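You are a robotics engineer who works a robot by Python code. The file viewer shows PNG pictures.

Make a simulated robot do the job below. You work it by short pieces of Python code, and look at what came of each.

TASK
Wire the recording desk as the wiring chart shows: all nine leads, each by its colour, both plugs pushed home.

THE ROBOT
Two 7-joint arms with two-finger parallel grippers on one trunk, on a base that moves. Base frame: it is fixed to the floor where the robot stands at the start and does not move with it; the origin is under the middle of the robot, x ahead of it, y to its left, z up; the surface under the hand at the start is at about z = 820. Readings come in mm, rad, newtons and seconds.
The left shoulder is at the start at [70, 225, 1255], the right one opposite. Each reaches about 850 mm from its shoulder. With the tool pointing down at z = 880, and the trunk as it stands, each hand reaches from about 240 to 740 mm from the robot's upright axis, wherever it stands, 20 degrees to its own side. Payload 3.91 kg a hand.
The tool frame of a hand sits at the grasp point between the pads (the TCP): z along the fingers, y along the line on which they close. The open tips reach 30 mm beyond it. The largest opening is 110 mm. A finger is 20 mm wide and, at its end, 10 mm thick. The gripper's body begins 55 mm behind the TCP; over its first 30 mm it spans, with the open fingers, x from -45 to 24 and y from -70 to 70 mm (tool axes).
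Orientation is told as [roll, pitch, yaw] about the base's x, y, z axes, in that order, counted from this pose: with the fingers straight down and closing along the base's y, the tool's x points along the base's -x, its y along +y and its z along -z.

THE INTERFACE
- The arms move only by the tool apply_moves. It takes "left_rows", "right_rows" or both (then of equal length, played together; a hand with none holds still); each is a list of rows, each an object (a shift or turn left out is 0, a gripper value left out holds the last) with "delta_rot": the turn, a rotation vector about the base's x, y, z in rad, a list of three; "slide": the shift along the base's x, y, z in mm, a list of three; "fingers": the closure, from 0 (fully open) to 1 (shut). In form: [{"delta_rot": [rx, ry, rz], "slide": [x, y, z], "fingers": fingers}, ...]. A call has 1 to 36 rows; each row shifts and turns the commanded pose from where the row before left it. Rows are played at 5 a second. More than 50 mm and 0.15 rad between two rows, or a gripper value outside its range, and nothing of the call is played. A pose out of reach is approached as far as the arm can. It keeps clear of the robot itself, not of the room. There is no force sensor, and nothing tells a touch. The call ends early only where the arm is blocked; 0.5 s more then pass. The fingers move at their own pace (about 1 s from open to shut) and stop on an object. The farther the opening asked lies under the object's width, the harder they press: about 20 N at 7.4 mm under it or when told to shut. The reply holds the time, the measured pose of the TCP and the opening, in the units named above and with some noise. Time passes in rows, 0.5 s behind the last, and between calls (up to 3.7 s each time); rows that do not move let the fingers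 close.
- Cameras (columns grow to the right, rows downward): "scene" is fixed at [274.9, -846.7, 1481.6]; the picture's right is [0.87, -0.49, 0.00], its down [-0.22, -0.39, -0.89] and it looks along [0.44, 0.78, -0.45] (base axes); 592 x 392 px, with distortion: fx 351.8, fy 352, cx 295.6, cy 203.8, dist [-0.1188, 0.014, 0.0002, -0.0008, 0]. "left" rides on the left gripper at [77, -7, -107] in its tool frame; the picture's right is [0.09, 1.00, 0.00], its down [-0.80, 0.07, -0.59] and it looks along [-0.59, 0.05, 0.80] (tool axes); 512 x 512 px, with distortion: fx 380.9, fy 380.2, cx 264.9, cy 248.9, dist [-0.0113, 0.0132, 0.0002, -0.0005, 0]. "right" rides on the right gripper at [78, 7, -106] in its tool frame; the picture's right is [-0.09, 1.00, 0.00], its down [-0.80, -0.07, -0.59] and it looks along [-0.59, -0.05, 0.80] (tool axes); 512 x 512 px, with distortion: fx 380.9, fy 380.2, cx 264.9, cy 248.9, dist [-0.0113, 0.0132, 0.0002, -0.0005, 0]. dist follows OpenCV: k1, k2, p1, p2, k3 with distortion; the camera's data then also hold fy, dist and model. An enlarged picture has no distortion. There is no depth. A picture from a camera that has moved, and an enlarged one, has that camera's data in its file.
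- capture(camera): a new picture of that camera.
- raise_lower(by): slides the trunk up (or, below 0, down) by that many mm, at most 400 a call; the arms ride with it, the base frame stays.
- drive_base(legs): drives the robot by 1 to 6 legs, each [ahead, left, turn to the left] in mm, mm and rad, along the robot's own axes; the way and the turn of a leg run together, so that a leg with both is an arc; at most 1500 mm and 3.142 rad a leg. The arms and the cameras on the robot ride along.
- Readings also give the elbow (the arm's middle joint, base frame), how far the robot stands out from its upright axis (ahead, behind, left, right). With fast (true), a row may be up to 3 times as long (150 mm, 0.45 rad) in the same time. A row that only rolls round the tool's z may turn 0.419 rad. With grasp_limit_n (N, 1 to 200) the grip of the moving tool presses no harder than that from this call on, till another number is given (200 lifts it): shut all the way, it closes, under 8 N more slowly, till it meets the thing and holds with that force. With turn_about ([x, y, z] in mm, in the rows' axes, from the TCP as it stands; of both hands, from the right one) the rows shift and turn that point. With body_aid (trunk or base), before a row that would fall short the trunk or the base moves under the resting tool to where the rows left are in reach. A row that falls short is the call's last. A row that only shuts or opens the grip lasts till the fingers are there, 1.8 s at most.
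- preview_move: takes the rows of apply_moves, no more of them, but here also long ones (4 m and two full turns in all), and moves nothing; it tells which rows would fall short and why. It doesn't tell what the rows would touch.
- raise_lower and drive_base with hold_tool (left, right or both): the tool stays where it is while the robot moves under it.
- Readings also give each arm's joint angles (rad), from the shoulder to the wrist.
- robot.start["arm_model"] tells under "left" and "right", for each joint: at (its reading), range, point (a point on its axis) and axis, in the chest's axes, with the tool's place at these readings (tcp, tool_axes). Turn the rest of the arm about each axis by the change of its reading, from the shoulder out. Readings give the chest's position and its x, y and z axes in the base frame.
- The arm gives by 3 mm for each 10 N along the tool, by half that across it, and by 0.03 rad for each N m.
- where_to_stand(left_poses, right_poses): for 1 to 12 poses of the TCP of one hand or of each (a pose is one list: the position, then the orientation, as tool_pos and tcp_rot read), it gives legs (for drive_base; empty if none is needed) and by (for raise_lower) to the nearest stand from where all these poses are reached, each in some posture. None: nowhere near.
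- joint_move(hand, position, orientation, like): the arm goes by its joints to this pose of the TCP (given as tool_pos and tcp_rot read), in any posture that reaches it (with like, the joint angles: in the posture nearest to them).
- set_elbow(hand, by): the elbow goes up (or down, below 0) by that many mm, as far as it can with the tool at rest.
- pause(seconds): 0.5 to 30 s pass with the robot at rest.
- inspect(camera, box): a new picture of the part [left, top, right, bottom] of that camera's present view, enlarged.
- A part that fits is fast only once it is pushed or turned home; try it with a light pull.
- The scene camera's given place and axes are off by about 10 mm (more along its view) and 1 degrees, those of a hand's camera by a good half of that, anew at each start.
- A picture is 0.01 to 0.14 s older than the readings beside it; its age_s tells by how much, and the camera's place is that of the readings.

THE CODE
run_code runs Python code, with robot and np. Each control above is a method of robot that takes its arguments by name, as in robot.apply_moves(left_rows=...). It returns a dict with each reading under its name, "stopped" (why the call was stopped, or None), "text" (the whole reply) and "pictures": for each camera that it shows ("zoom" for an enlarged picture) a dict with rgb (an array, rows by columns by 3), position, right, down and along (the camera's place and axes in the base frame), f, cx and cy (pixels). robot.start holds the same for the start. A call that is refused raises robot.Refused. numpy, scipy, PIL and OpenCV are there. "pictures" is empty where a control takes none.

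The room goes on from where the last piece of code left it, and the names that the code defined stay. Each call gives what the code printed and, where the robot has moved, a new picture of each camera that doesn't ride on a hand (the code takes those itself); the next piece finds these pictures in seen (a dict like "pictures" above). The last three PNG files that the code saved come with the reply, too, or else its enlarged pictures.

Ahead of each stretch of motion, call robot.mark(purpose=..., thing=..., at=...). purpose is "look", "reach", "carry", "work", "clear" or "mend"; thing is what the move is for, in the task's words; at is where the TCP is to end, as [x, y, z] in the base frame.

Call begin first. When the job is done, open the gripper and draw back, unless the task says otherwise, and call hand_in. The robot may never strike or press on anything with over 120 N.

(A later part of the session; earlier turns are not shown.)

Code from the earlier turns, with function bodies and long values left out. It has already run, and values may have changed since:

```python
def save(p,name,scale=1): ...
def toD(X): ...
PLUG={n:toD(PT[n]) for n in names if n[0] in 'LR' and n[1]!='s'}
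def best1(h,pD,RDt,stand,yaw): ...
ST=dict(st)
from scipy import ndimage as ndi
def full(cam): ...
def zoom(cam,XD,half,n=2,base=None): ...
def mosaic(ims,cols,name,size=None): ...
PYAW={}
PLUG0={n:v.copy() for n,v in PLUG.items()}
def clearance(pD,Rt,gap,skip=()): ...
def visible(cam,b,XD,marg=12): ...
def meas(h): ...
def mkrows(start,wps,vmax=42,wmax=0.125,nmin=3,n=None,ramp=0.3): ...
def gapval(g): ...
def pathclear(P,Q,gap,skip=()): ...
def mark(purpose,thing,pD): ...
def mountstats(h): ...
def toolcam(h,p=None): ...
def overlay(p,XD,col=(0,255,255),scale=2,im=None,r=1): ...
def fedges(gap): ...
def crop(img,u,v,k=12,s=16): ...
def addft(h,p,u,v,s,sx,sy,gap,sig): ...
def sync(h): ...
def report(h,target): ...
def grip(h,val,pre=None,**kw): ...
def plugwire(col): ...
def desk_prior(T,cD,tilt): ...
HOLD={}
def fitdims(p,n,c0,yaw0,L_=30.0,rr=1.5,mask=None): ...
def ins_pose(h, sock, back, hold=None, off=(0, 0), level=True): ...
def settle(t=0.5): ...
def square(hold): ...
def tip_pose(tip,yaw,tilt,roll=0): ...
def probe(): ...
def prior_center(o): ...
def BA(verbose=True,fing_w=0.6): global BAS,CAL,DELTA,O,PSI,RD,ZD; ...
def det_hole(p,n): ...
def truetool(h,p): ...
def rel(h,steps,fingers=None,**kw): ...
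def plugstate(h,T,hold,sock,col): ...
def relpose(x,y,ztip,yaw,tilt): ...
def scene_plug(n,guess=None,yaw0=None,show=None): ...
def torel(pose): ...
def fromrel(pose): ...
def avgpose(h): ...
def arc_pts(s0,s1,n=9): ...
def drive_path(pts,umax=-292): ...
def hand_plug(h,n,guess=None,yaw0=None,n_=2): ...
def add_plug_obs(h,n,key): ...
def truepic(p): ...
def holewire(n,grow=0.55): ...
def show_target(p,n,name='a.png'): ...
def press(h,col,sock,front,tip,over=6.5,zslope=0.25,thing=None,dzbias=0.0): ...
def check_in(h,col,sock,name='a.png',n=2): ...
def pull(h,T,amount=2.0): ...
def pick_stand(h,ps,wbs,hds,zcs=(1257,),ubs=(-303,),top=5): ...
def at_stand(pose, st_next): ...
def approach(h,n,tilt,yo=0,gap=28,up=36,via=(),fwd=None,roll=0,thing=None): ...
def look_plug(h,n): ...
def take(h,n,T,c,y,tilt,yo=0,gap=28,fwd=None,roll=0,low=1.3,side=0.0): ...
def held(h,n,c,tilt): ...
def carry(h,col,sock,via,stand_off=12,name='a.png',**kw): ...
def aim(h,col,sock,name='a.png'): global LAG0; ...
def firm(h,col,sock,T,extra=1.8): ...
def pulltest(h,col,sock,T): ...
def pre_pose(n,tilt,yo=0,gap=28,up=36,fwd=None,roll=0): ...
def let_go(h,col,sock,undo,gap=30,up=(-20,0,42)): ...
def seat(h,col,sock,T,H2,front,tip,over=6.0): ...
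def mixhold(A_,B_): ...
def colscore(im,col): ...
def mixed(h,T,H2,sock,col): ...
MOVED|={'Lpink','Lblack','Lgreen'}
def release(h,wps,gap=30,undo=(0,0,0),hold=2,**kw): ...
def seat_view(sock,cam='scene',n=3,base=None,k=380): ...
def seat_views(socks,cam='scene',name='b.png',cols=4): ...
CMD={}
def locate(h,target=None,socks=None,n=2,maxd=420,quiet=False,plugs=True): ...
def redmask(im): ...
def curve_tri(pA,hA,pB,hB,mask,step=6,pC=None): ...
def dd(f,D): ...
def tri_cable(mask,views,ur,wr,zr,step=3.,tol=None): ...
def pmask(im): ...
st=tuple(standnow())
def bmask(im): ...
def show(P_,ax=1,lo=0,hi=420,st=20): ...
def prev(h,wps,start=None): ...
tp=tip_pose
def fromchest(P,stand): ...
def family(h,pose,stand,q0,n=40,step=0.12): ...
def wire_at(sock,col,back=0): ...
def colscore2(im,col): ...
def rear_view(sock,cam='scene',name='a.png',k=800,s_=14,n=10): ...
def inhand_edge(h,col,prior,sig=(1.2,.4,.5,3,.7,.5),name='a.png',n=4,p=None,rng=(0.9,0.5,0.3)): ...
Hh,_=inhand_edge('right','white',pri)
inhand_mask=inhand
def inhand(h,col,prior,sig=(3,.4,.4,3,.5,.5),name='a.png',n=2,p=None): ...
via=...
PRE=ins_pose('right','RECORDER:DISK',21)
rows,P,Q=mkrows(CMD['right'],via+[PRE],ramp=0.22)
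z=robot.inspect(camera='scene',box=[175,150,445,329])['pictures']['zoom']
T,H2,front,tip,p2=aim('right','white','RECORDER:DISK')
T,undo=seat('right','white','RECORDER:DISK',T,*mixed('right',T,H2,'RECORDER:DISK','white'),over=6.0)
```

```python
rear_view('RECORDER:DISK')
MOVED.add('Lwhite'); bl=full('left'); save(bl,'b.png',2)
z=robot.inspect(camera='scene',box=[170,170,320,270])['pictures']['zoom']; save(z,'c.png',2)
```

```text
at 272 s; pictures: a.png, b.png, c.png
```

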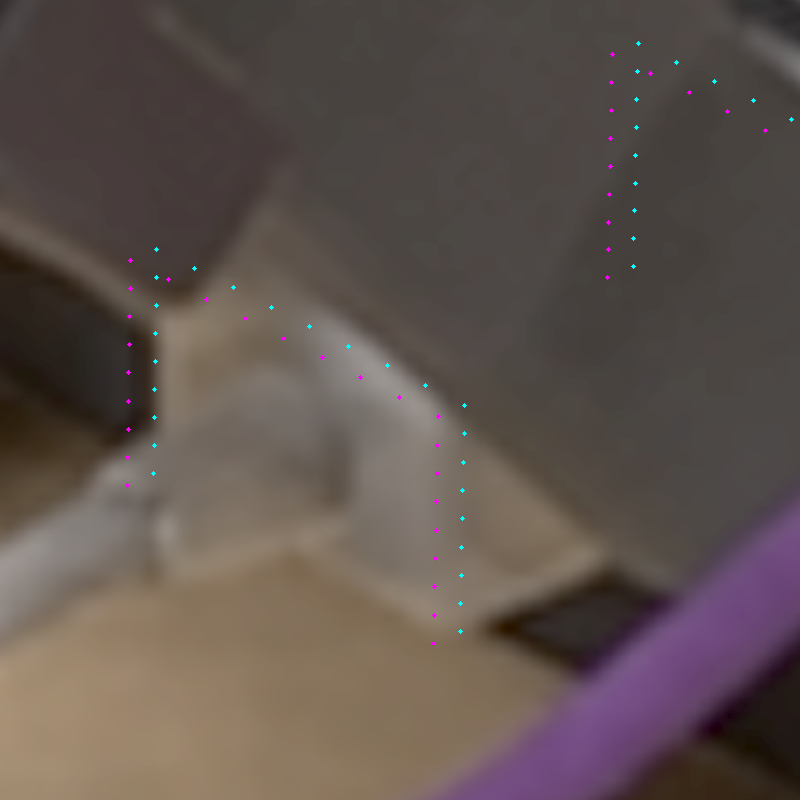

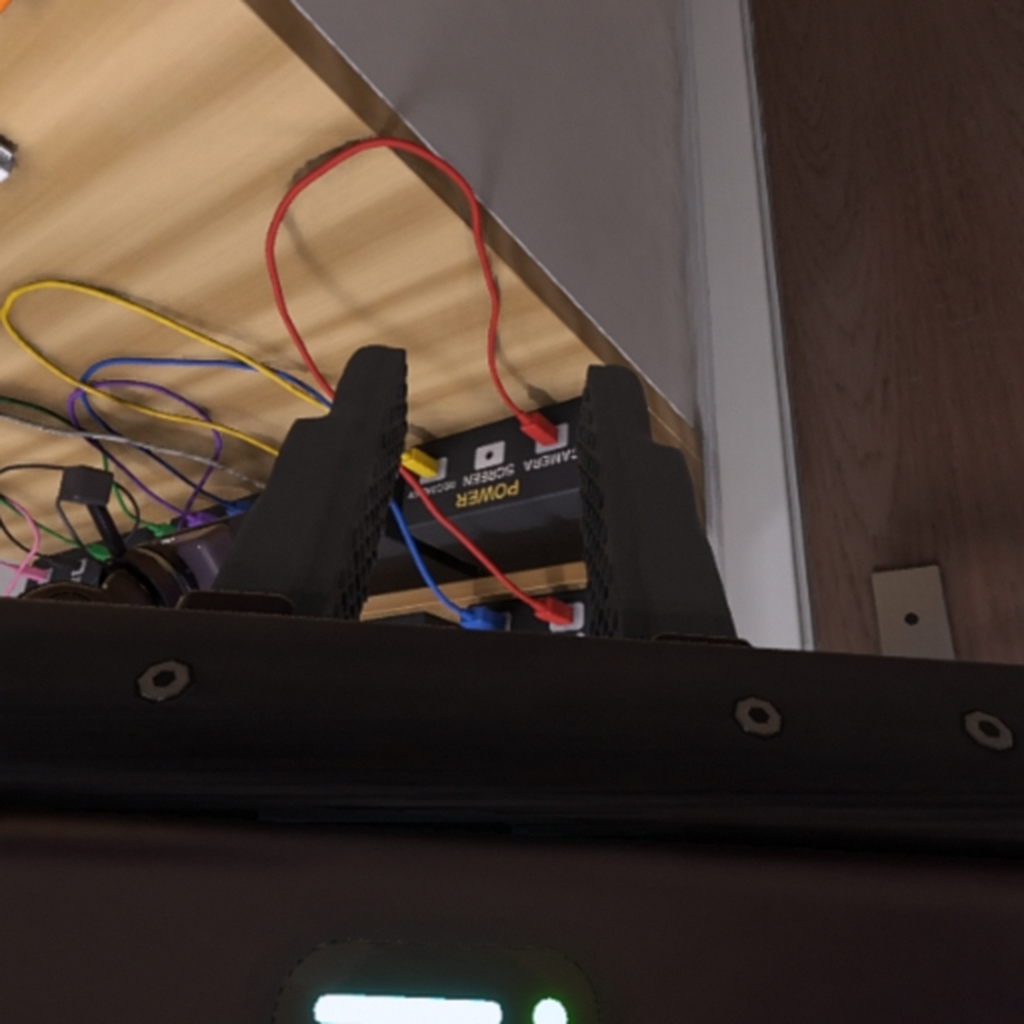

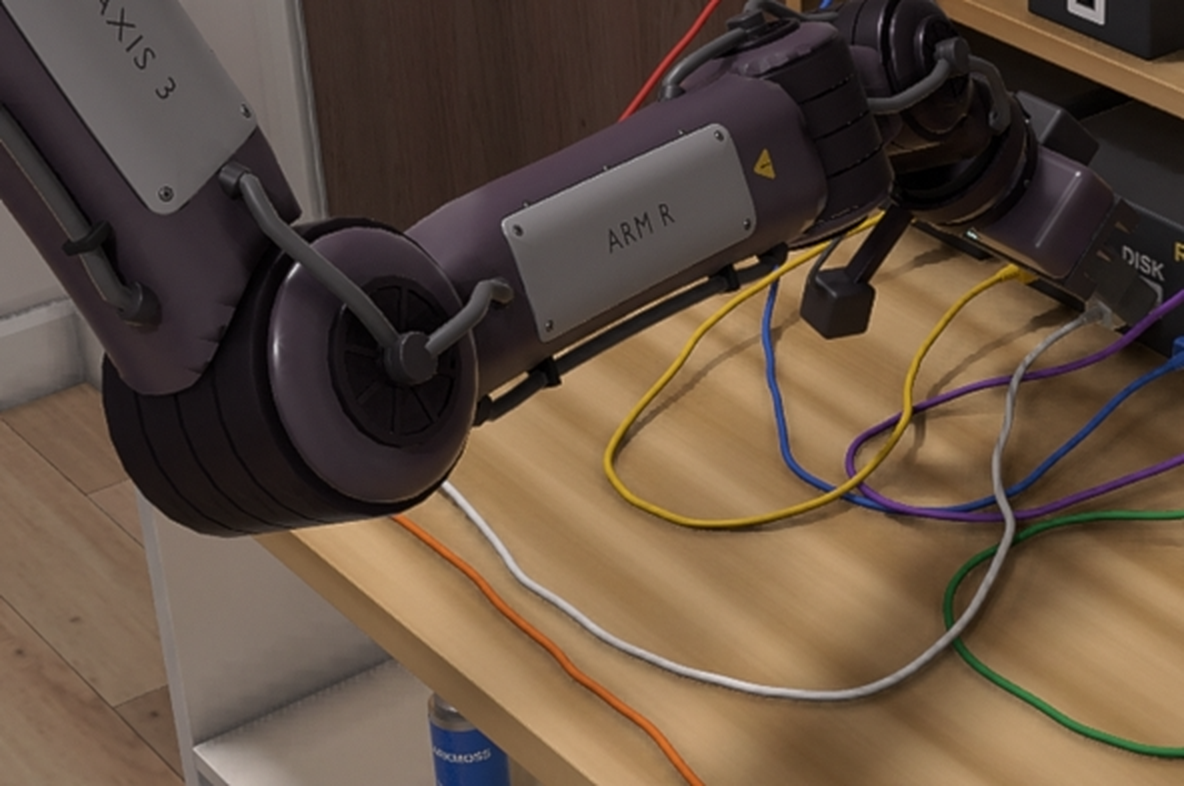

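```python
PLUG['Lwhite']=PLUG0['Lwhite']+np.array([0,1.0,0]); print(PLUG['Lwhite'],PYAW['Lwhite'])
pre,G=pre_pose('Lwhite',44,gap=34,fwd=1.5)
C=CMD['right']; W=(C[0]+undo+np.array([-20,0,42]),C[1])
wps=[W,tp([315,128,135],8,44),tp([185,195,145],52,44),tp([88,245,85],85,44),pre]
rows,P,Q=mkrows((C[0]+undo,C[1]),wps,ramp=0.22); print(len(rows),pathclear(P,Q,34)); t_=robot.preview_move(right_rows=rows)['text']; print(t_)
assert t_.startswith('every row')
W=let_go('right','white','RECORDER:DISK',undo,up=(-20,0,42))
mark('reach','white lead, left plug',G[0])
release('right',wps,undo=undo,gap=34,ramp=0.22)
T,c,y=look_plug('right','Lwhite'); print(toD(ST['right_elbow']))
```

```text
[ 71.99 262.29   6.03] 90.1286977105521
19 (('fing:rec', 5.3), 0)
every row is in reach
clear (('fing:rec', 13.2), 0)
right 24 rows t 277.7 err [0.53 0.91 0.62] gap 34.1 q [-0.01  0.67 -0.36  1.87 -1.18 -0.27  0.34]
locate [] [('Lorange', None)] shift [0. 0. 0.] sd [0.65 0.65 0.65] true-cmd [-0.4  -0.14 -0.03]
Lwhite [ 71.86 263.3    6.  ] was [ 71.99 262.29   6.03] 88.9 med 0.21
[-168.5  -106.25  258.44]
at 278 s; pictures: scene, a.png
```

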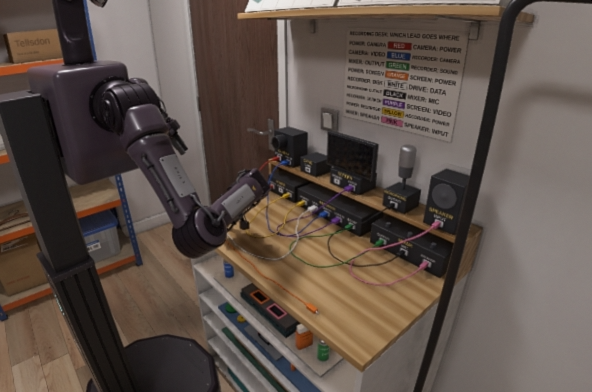

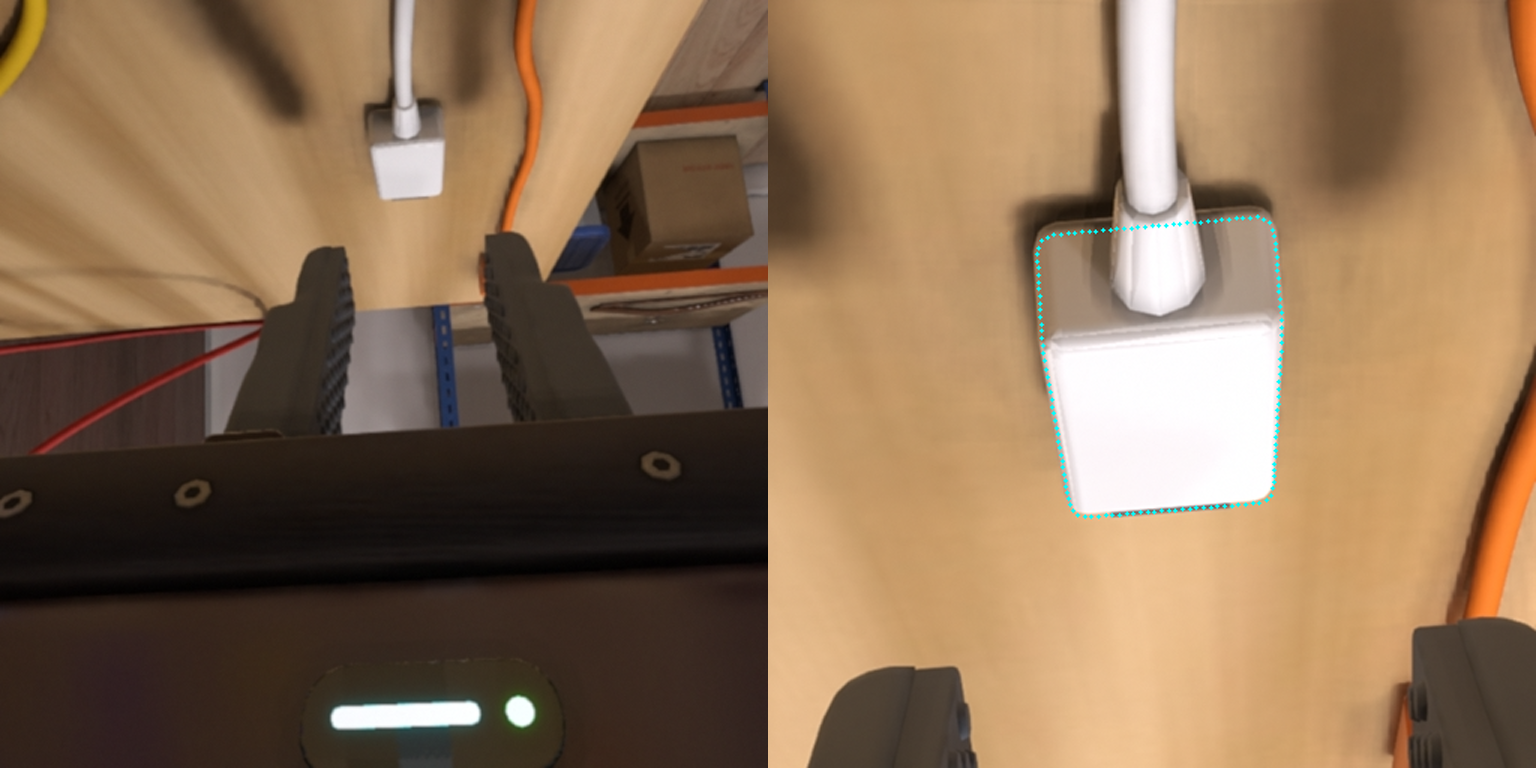

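```python
c=c+np.array([0,-0.8,0]); y=89.3
T=take('right','Lwhite',T,c,y,44,gap=34,fwd=1.5)
seat_views(['RECORDER:DISK','POWER:RECORDER','RECORDER:POWER'],name='c.png')
```

```text
(('body:rec', 272.6), 0)
t 279.5 gap 19.2
locate [] [('Lorange', None)] shift [0. 0. 0.] sd [0.65 0.65 0.65] true-cmd [-0.75 -0.03  0.27]
inhand(edge) shift [-0.52  0.07  0.2  -0.05 -0.66  0.03] c [ 3.16  0.07 30.28] med 0.07 170
tip ahead of plug centre 2.1, above 2.4
[('RECORDER:DISK', -0.8, 0.3), ('POWER:RECORDER', -0.2, 0.0), ('RECORDER:POWER', -0.1, -0.1)]
at 280 s; pictures: scene, a.png, c.png
```

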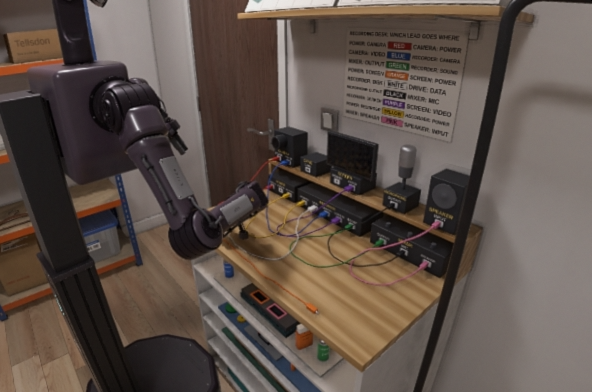

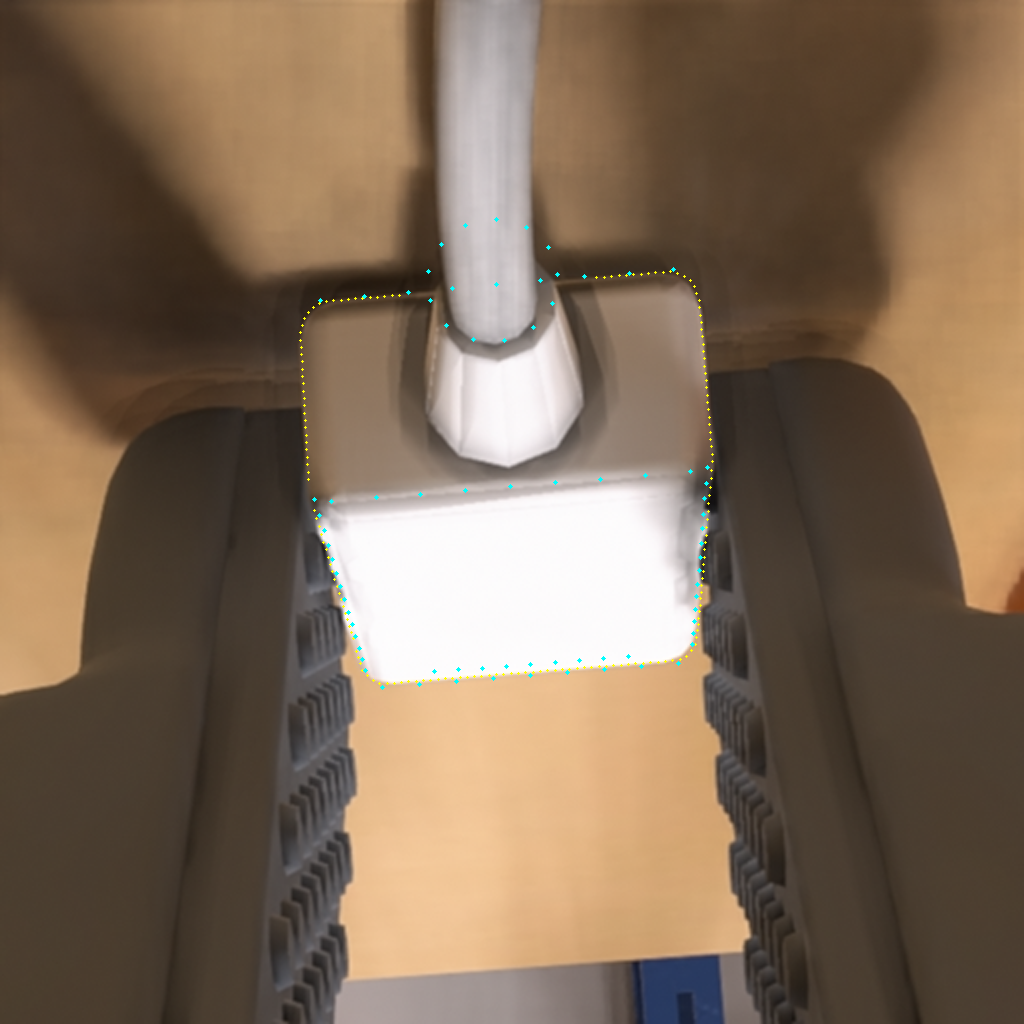

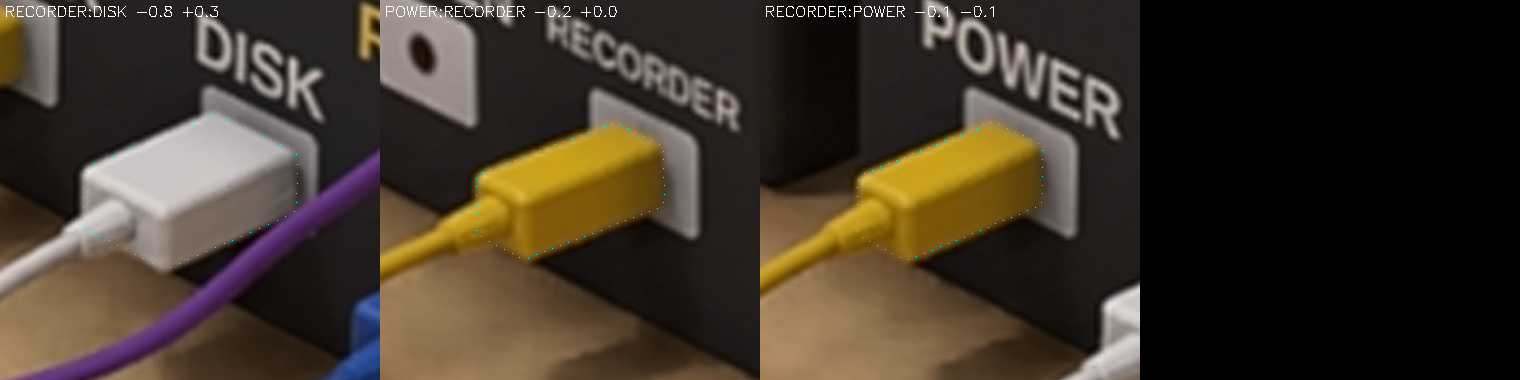

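```python
via=[tp([85,266,60],82,44),tp([185,250,178],42,44),tp([290,215,198],10,44),tp([362,202,163],0,44)]
PRE=ins_pose('right','DRIVE:DATA',21); print(clearance(*ins_pose('right','DRIVE:DATA',0),34)[:3])
rows,P,Q=mkrows(CMD['right'],via+[PRE],ramp=0.25); print(len(rows)); print(robot.preview_move(right_rows=rows)['text'])
T,H2,front,tip,p2=carry('right','white','DRIVE:DATA',via,ramp=0.25)
print(toD(ST['right_elbow']))
z=robot.inspect(camera='scene',box=[175,150,445,329])['pictures']['zoom']; save(z,'c.png',2)
```

```text
[('fing:drive', 5.6), ('fing:shelf', 12.3), ('fing:cam', 54.7)]
19
every row is in reach
path (('fing:shelf', 25.2), 19) pin max u 423.1 min z 8.6
right 21 rows t 283.8 err [0.12 1.78 0.45] [-0.29 -0.44 -0.21] gap 18.9 q [ 0.64  0.47 -0.69  1.5  -0.49 -1.1   1.29]
locate [] [('DRIVE:DATA', None)] shift [0. 0. 0.] sd [0.65 0.65 0.65] true-cmd [-0.06  2.23 -0.49]
inhand(edge) shift [-0.14 -0.05  0.03 -0.19 -0.13  0.02] c [ 3.24  0.02 30.16] med 0.06 161
front [-21.     1.94  -0.15] pin tip [-12.     1.9   -0.06] yaw -0.2 pitch(up) 0.6 roll -0.4
[-18.53 -32.45 287.44]
at 284 s; pictures: scene, a.png, c.png
```

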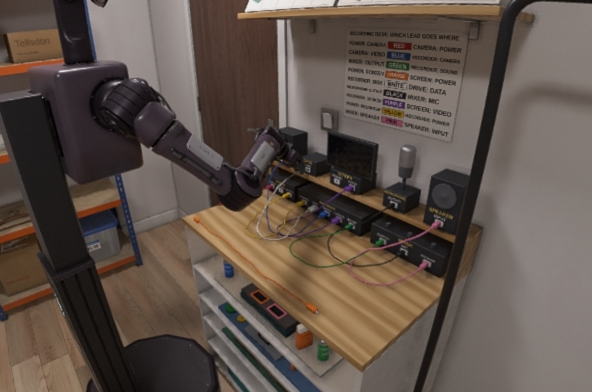

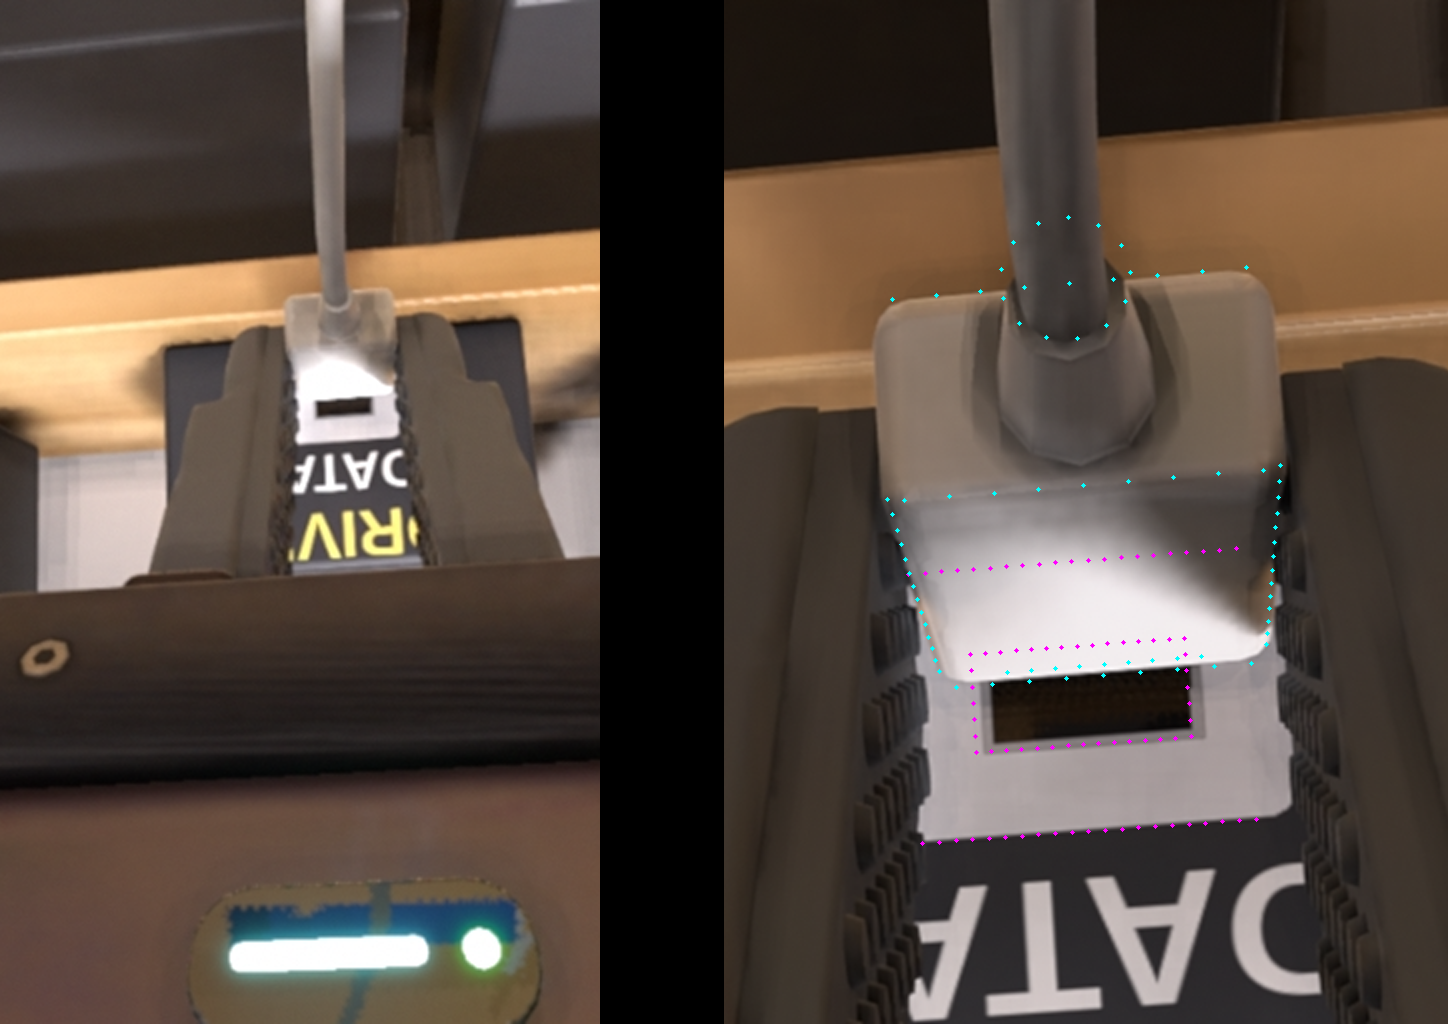

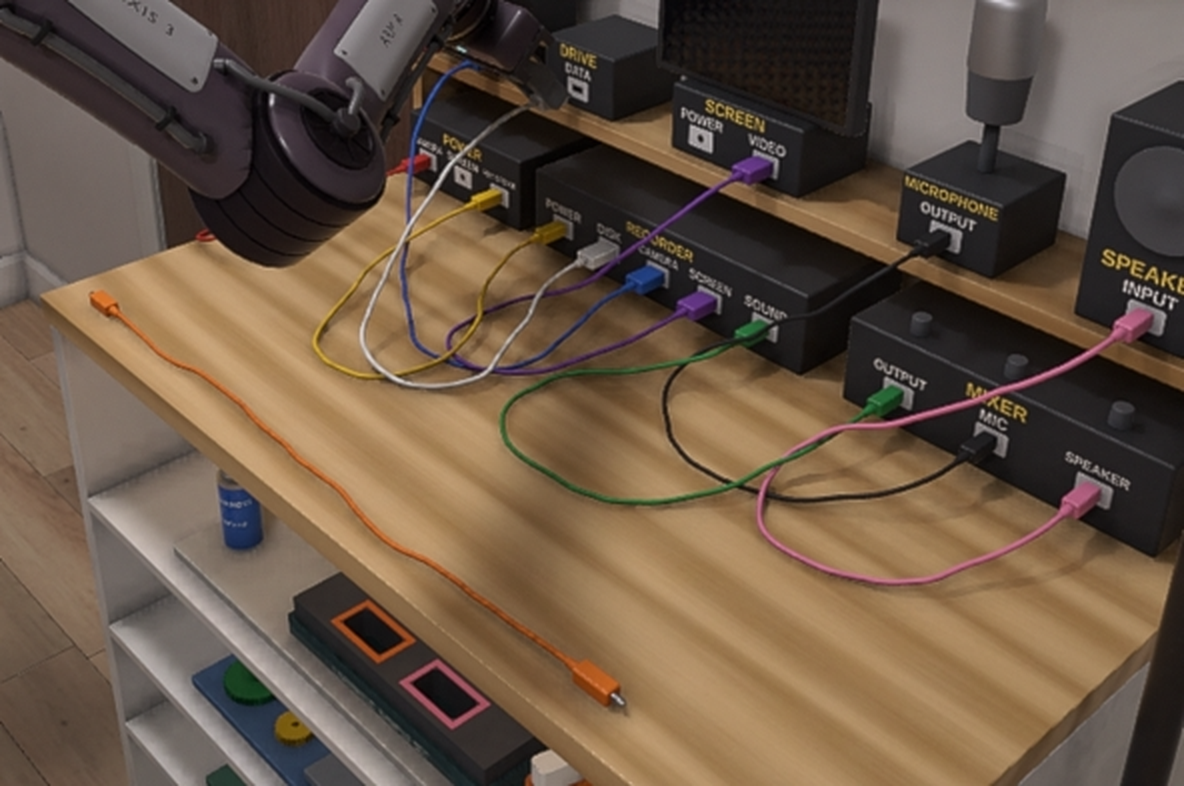

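```python
T=(T[0]+np.array([0,-0.67,0.0]),T[1]); LAG0=T[0]-CMD['right'][0]
T,undo=seat('right','white','DRIVE:DATA',T,*mixed('right',T,H2,'DRIVE:DATA','white'),over=6.0)
rear_view('DRIVE:DATA',name='b.png')
```

```text
front [-20.93   1.26  -0.18] pin tip [-11.93   1.22  -0.1 ] yaw -0.2 pitch(up) 0.5 roll -0.3
t 285.7 gap 18.9 read-cmd [-5.43  3.52  3.43]
locate [] [('DRIVE:DATA', None)] shift [0. 0. 0.] sd [0.65 0.65 0.65] true-cmd [-6.03  2.91  2.15]
front [-0.8   1.43  0.63] pin tip [8.2  1.41 0.59] yaw -0.1 pitch(up) -0.3 roll -0.3
lag [-5.97  1.35  2.64]
t 286.2 gap 18.9 read-cmd [-7.13  3.5   3.98]
extra press: reading moved [ 0.1  -0.02  0.1 ] seen [-0.28 -0.   -0.  ] lag [-7.99  1.4   3.19]
front [-1.09  1.43  0.62] pin tip [7.91 1.4  0.56] yaw -0.1 pitch(up) -0.4 roll -0.4
t 287.7 gap 18.9 read-cmd [2.42 3.39 0.47]
pull [-9.99  0.    3.21] reading moved [-0.43 -0.11 -0.3 ]
after pull seen [ 0.03 -0.98  0.07] lag [ 1.73  0.29 -0.37]
at 288 s; pictures: scene, a.png, b.png
```

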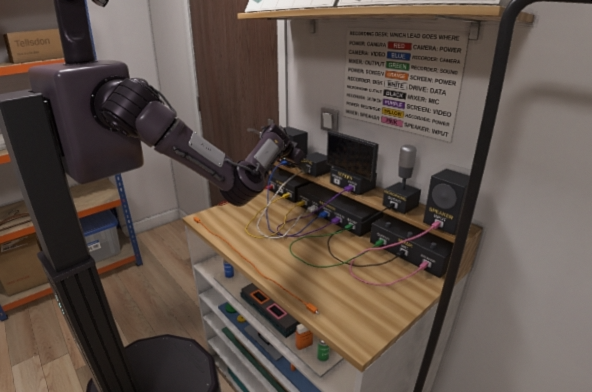

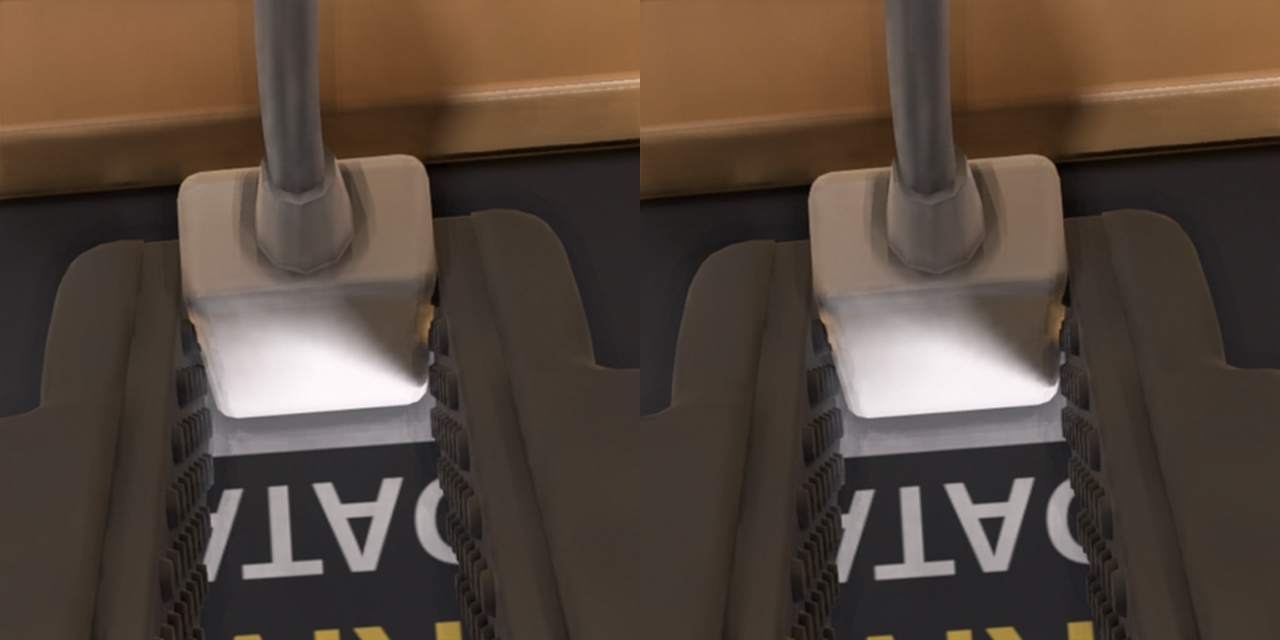

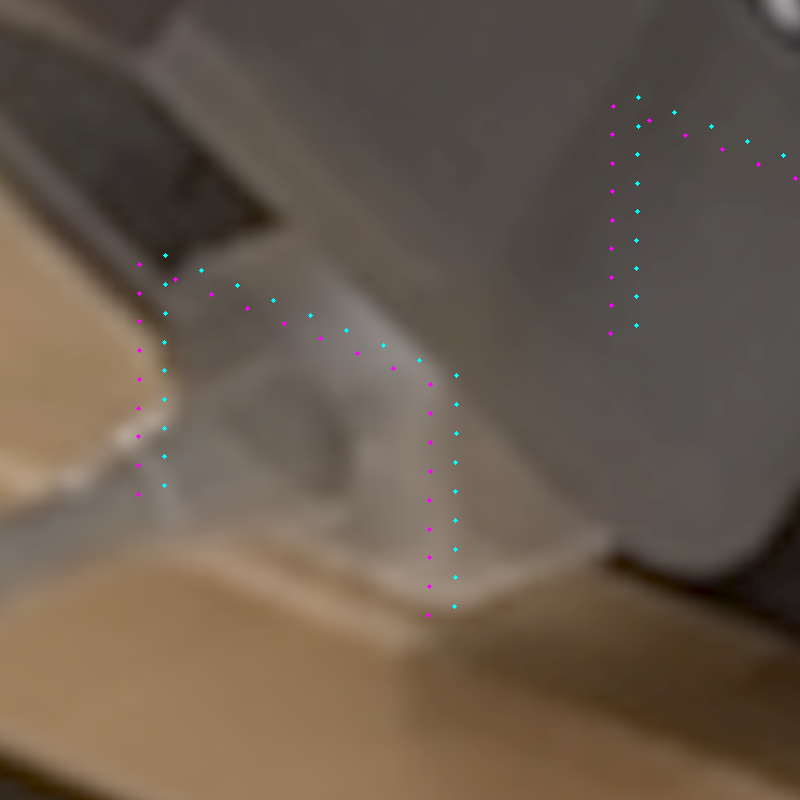

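```python
im_=scene_plug('Rorange'); im2=scene_plug('Lorange'); print(PLUG0['Rorange'],PLUG0['Lorange'])
mosaic([im_,im2],2,'a.png')
out=[tp([385,201,195],0,44),tp([250,50,220],-35,44),tp([90,-170,130],-80,44),tp([40,-229,44],-90,44),tp([40,-239,8],-90,44),tp([170,-100,200],-50,44),tp([330,45,190],0,44),tp([430,51,152],0,44),tp([385,51,195],0,44),tp([220,200,220],45,44)]
for yaw in (90,105,120,135):
    a=np.radians(yaw); X=np.array([45,360,8.])
    print(yaw,prev('right',out+[tp(X+[0,0,36],yaw,44),tp(X,yaw,44),tp([140,335,130],50,44),tp([290,322,100],0,44),tp([395,326,32],0,44)]))
    print(best1('right',*tp(X,yaw,44),st,yaw))
```

```text
Rorange [  41.12 -236.24    6.  ] -89.0 0.38
Lorange [ 36.77 373.53   6.  ] 90.4 0.16
[  40.92 -236.66    6.  ] [ 36.44 372.68   6.  ]
90 every row is in reach
(np.float64(0.2910984264687507), array([ 0.9 ,  0.74, -1.76,  1.82, -0.36, -0.14,  0.8 ]))
105 every row is in reach
(np.float64(0.41316521018954744), array([ 0.97,  0.67, -1.75,  1.7 , -0.54,  0.07,  0.66]))
120 every row is in reach
(np.float64(0.564105543274429), array([ 1.06,  0.56, -1.78,  1.55, -0.7 ,  0.26,  0.5 ]))
135 every row is in reach
(np.float64(0.6354107471415169), array([ 1.16,  0.4 , -1.86,  1.37, -0.83,  0.46,  0.31]))
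at 288 s; pictures: scene, a.png
```

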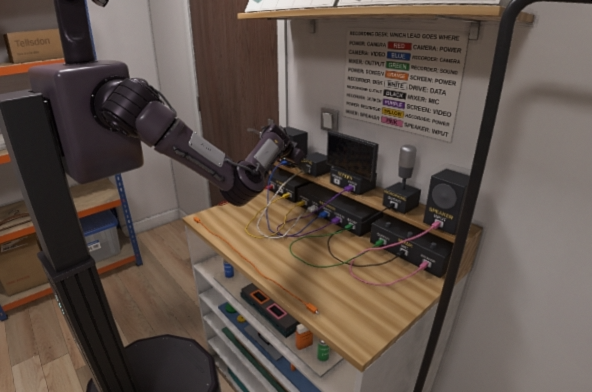

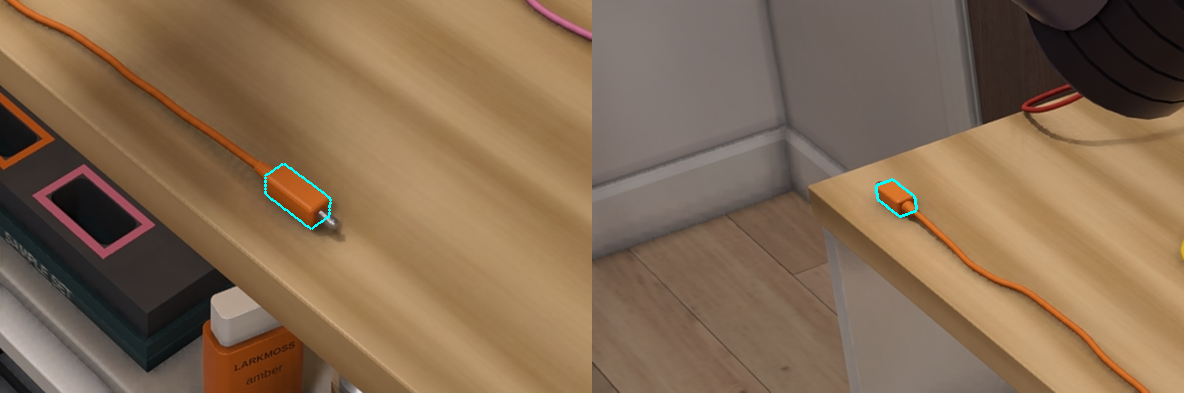

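```python
PLUG['Rorange']=PLUG0['Rorange'].copy(); PYAW['Rorange']=-89.6; PLUG['Lorange']=PLUG0['Lorange'].copy()
pre,G=pre_pose('Rorange',44,gap=32,fwd=1.5)
C=CMD['right']; W=(C[0]+undo+np.array([-26,0,38]),C[1])
wps=[W,tp([335,170,212],-10,44),tp([200,-10,195],-50,44),tp([65,-195,95],-85,44),pre]
rows,P,Q=mkrows((C[0]+undo,C[1]),wps,ramp=0.22); print(len(rows),pathclear(P,Q,32)); t_=robot.preview_move(right_rows=rows)['text']; print(t_)
assert t_.startswith('every row')
W=let_go('right','white','DRIVE:DATA',undo,up=(-26,0,38))
mark('reach','orange lead, right plug',G[0])
release('right',wps,undo=undo,gap=32,ramp=0.22)
T,c,y=look_plug('right','Rorange'); print(toD(ST['right_elbow']))
```

```text
20 (('fing:drive', 6.3), 0)
every row is in reach
clear (('fing:drive', 15.9), 0)
right 25 rows t 293.6 err [-0.97  2.02 -0.38] gap 32.1 q [-0.64  0.76  0.23  1.93 -0.31 -1.54  2.18]
locate [] [('Rorange', None)] shift [0. 0. 0.] sd [0.65 0.65 0.65] true-cmd [-0.64  1.49 -0.98]
Rorange [  40.42 -225.48    6.  ] was [  40.92 -236.66    6.  ] -90.7 med 0.28
[-294.46 -148.5   313.24]
at 294 s; pictures: scene, a.png
```

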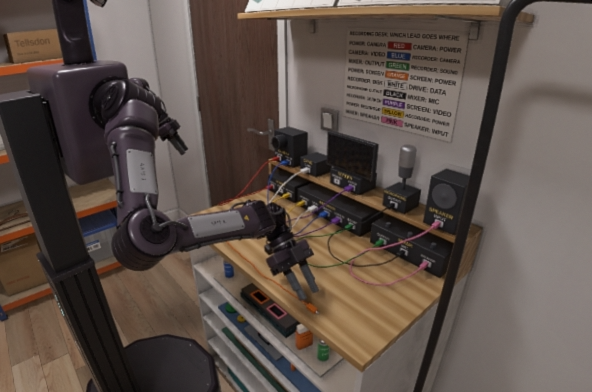

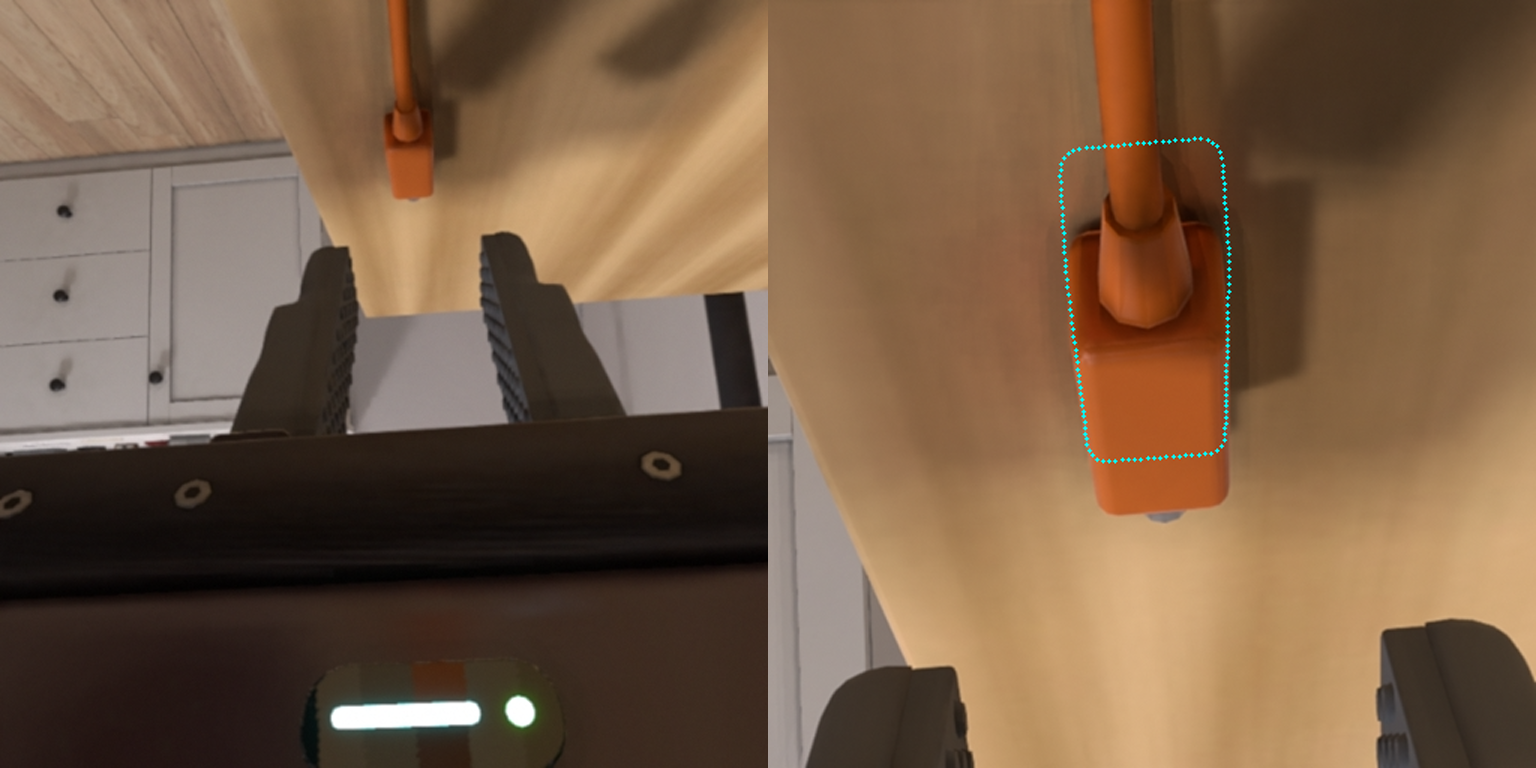

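```python
p=zoom('right',PLUG['Rorange'],34); im=p['rgb']
for (x_,y_) in [(260,310),(260,260),(215,180),(290,170),(250,100),(200,150),(320,200),(180,250),(260,380),(285,135)]:
    print((x_,y_),im[y_-1:y_+2,x_-1:x_+2].reshape(-1,3).mean(0).round(0))
_cs5=colscore
def colscore(im,col):
    if col=='orange':
        f=ndi.gaussian_filter(im.astype(float),(0.7,0.7,0))+1; r,g,b=f[...,0],f[...,1],f[...,2]; return r-1.55*g-18
    return _cs5(im,col)
T,c,y=look_plug('right','Rorange')
```

```text
(260, 310) [184.  92.  39.]
(260, 260) [180.  89.  38.]
(215, 180) [99. 30.  2.]
(290, 170) [87. 27.  2.]
(250, 100) [124.  56.  12.]
(200, 150) [122.  85.  60.]
(320, 200) [83. 55. 32.]
(180, 250) [152. 105.  72.]
(260, 380) [221. 178. 130.]
(285, 135) [62. 30. 12.]
locate [('Rorange', [0.3, 0.2])] [] shift [ 0.47 -0.22  0.37] sd [0.29 0.59 0.41] true-cmd [-0.16  1.27 -0.6 ]
Rorange [  40.86 -236.53    6.  ] was [  40.92 -236.66    6.  ] -89.5 med 0.11
at 294 s; pictures: a.png
```

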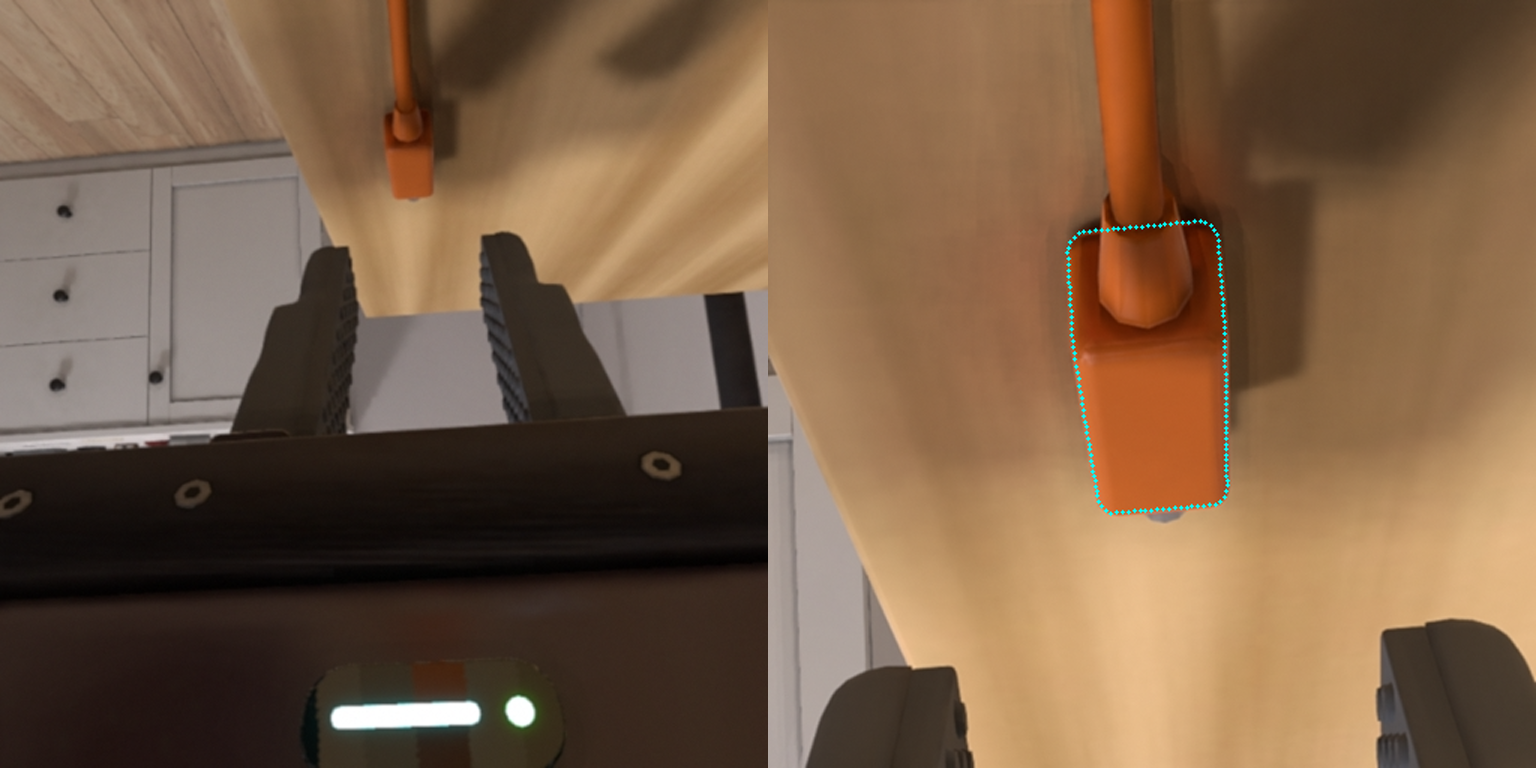

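```python
T=take('right','Rorange',T,c,y,44,gap=32,fwd=1.5)
seat_views(['DRIVE:DATA','RECORDER:DISK','CAMERA:VIDEO','SCREEN:VIDEO'],name='c.png')
```

```text
(('fing:pole', 270.5), 3)
t 295.7 gap 12.5
locate [] [] shift [0. 0. 0.] sd [0.65 0.65 0.65] true-cmd [-0.29 -0.26  0.83]
inhand(edge) shift [ 0.4   0.01  0.33 -0.41  0.17  0.  ] c [ 2.96  0.01 31.03] med 0.06 156
tip ahead of plug centre 1.4, above 2.8
[('DRIVE:DATA', -0.5, 0.2), ('RECORDER:DISK', -0.8, 0.3), ('CAMERA:VIDEO', -0.6, 0.1), ('SCREEN:VIDEO', -0.4, -0.2)]
at 296 s; pictures: scene, a.png, c.png
```

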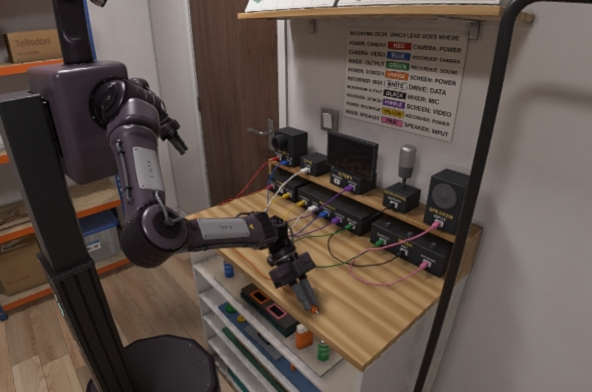

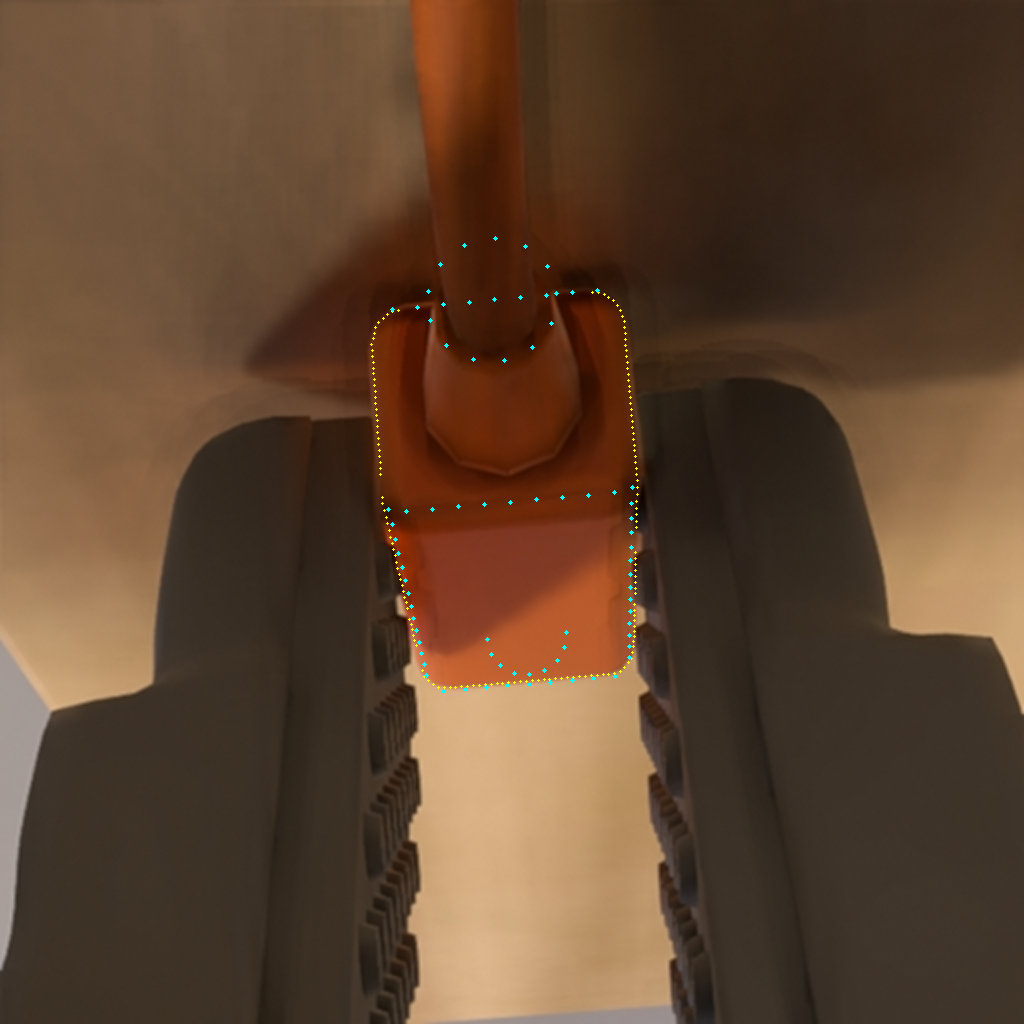

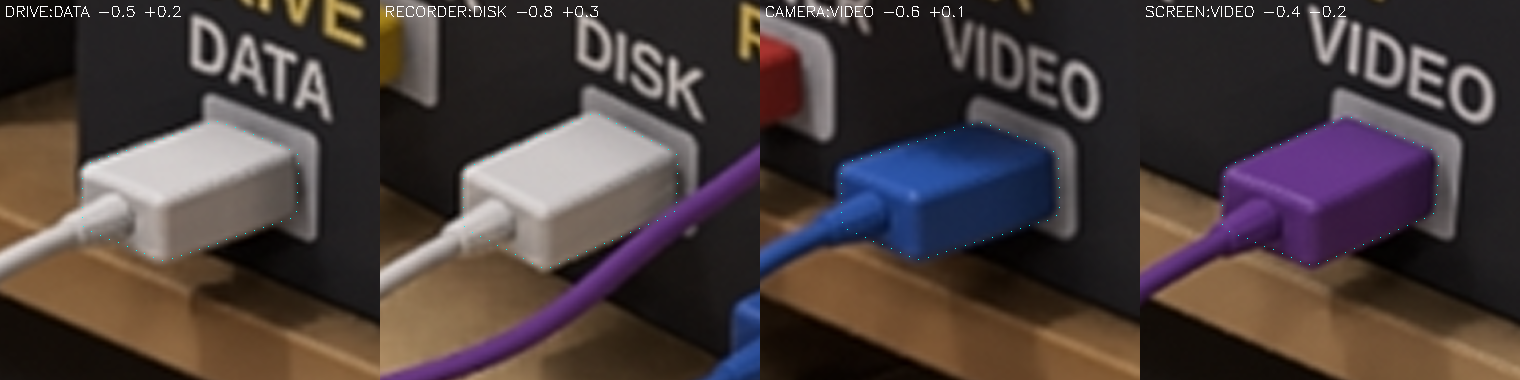

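```python
via=[tp([55,-222,55],-85,44),tp([160,-110,160],-52,44),tp([280,15,195],-14,44),tp([362,49,163],0,44)]
PRE=ins_pose('right','SCREEN:POWER',21); print(clearance(*ins_pose('right','SCREEN:POWER',0),28)[:3])
rows,P,Q=mkrows(CMD['right'],via+[PRE],ramp=0.25); print(len(rows)); print(robot.preview_move(right_rows=rows)['text'])
T,H2,front,tip,p2=carry('right','orange','SCREEN:POWER',via,ramp=0.25)
print(toD(ST['right_elbow']))
z=robot.inspect(camera='scene',box=[175,150,445,329])['pictures']['zoom']; save(z,'c.png',2)
```

```text
[('fing:scrb', 6.3), ('fing:shelf', 12.8), ('fing:scr', 35.4)]
19
every row is in reach
path (('fing:shelf', 26.0), 19) pin max u 423.1 min z 9.1
right 21 rows t 300.2 err [ 0.37  0.13 -1.59] [-0.25  0.05 -0.11] gap 12.5 q [ 0.36  0.56 -0.2   1.57 -0.61 -0.96  1.02]
locate [('SCREEN:POWER', [0.2, 0.0])] [] shift [0.06 0.58 0.15] sd [0.63 0.22 0.28] true-cmd [ 0.01  1.26 -1.34]
inhand(edge) shift [-0.24  0.05  0.07 -0.47 -0.05 -0.01] c [ 3.09  0.06 30.81] med 0.09 167
front [-21.24   1.13  -1.27] pin tip [-12.24   1.11  -1.27] yaw -0.1 pitch(up) 0.0 roll -0.7
[-80.59 -67.74 265.74]
at 300 s; pictures: scene, a.png, c.png
```

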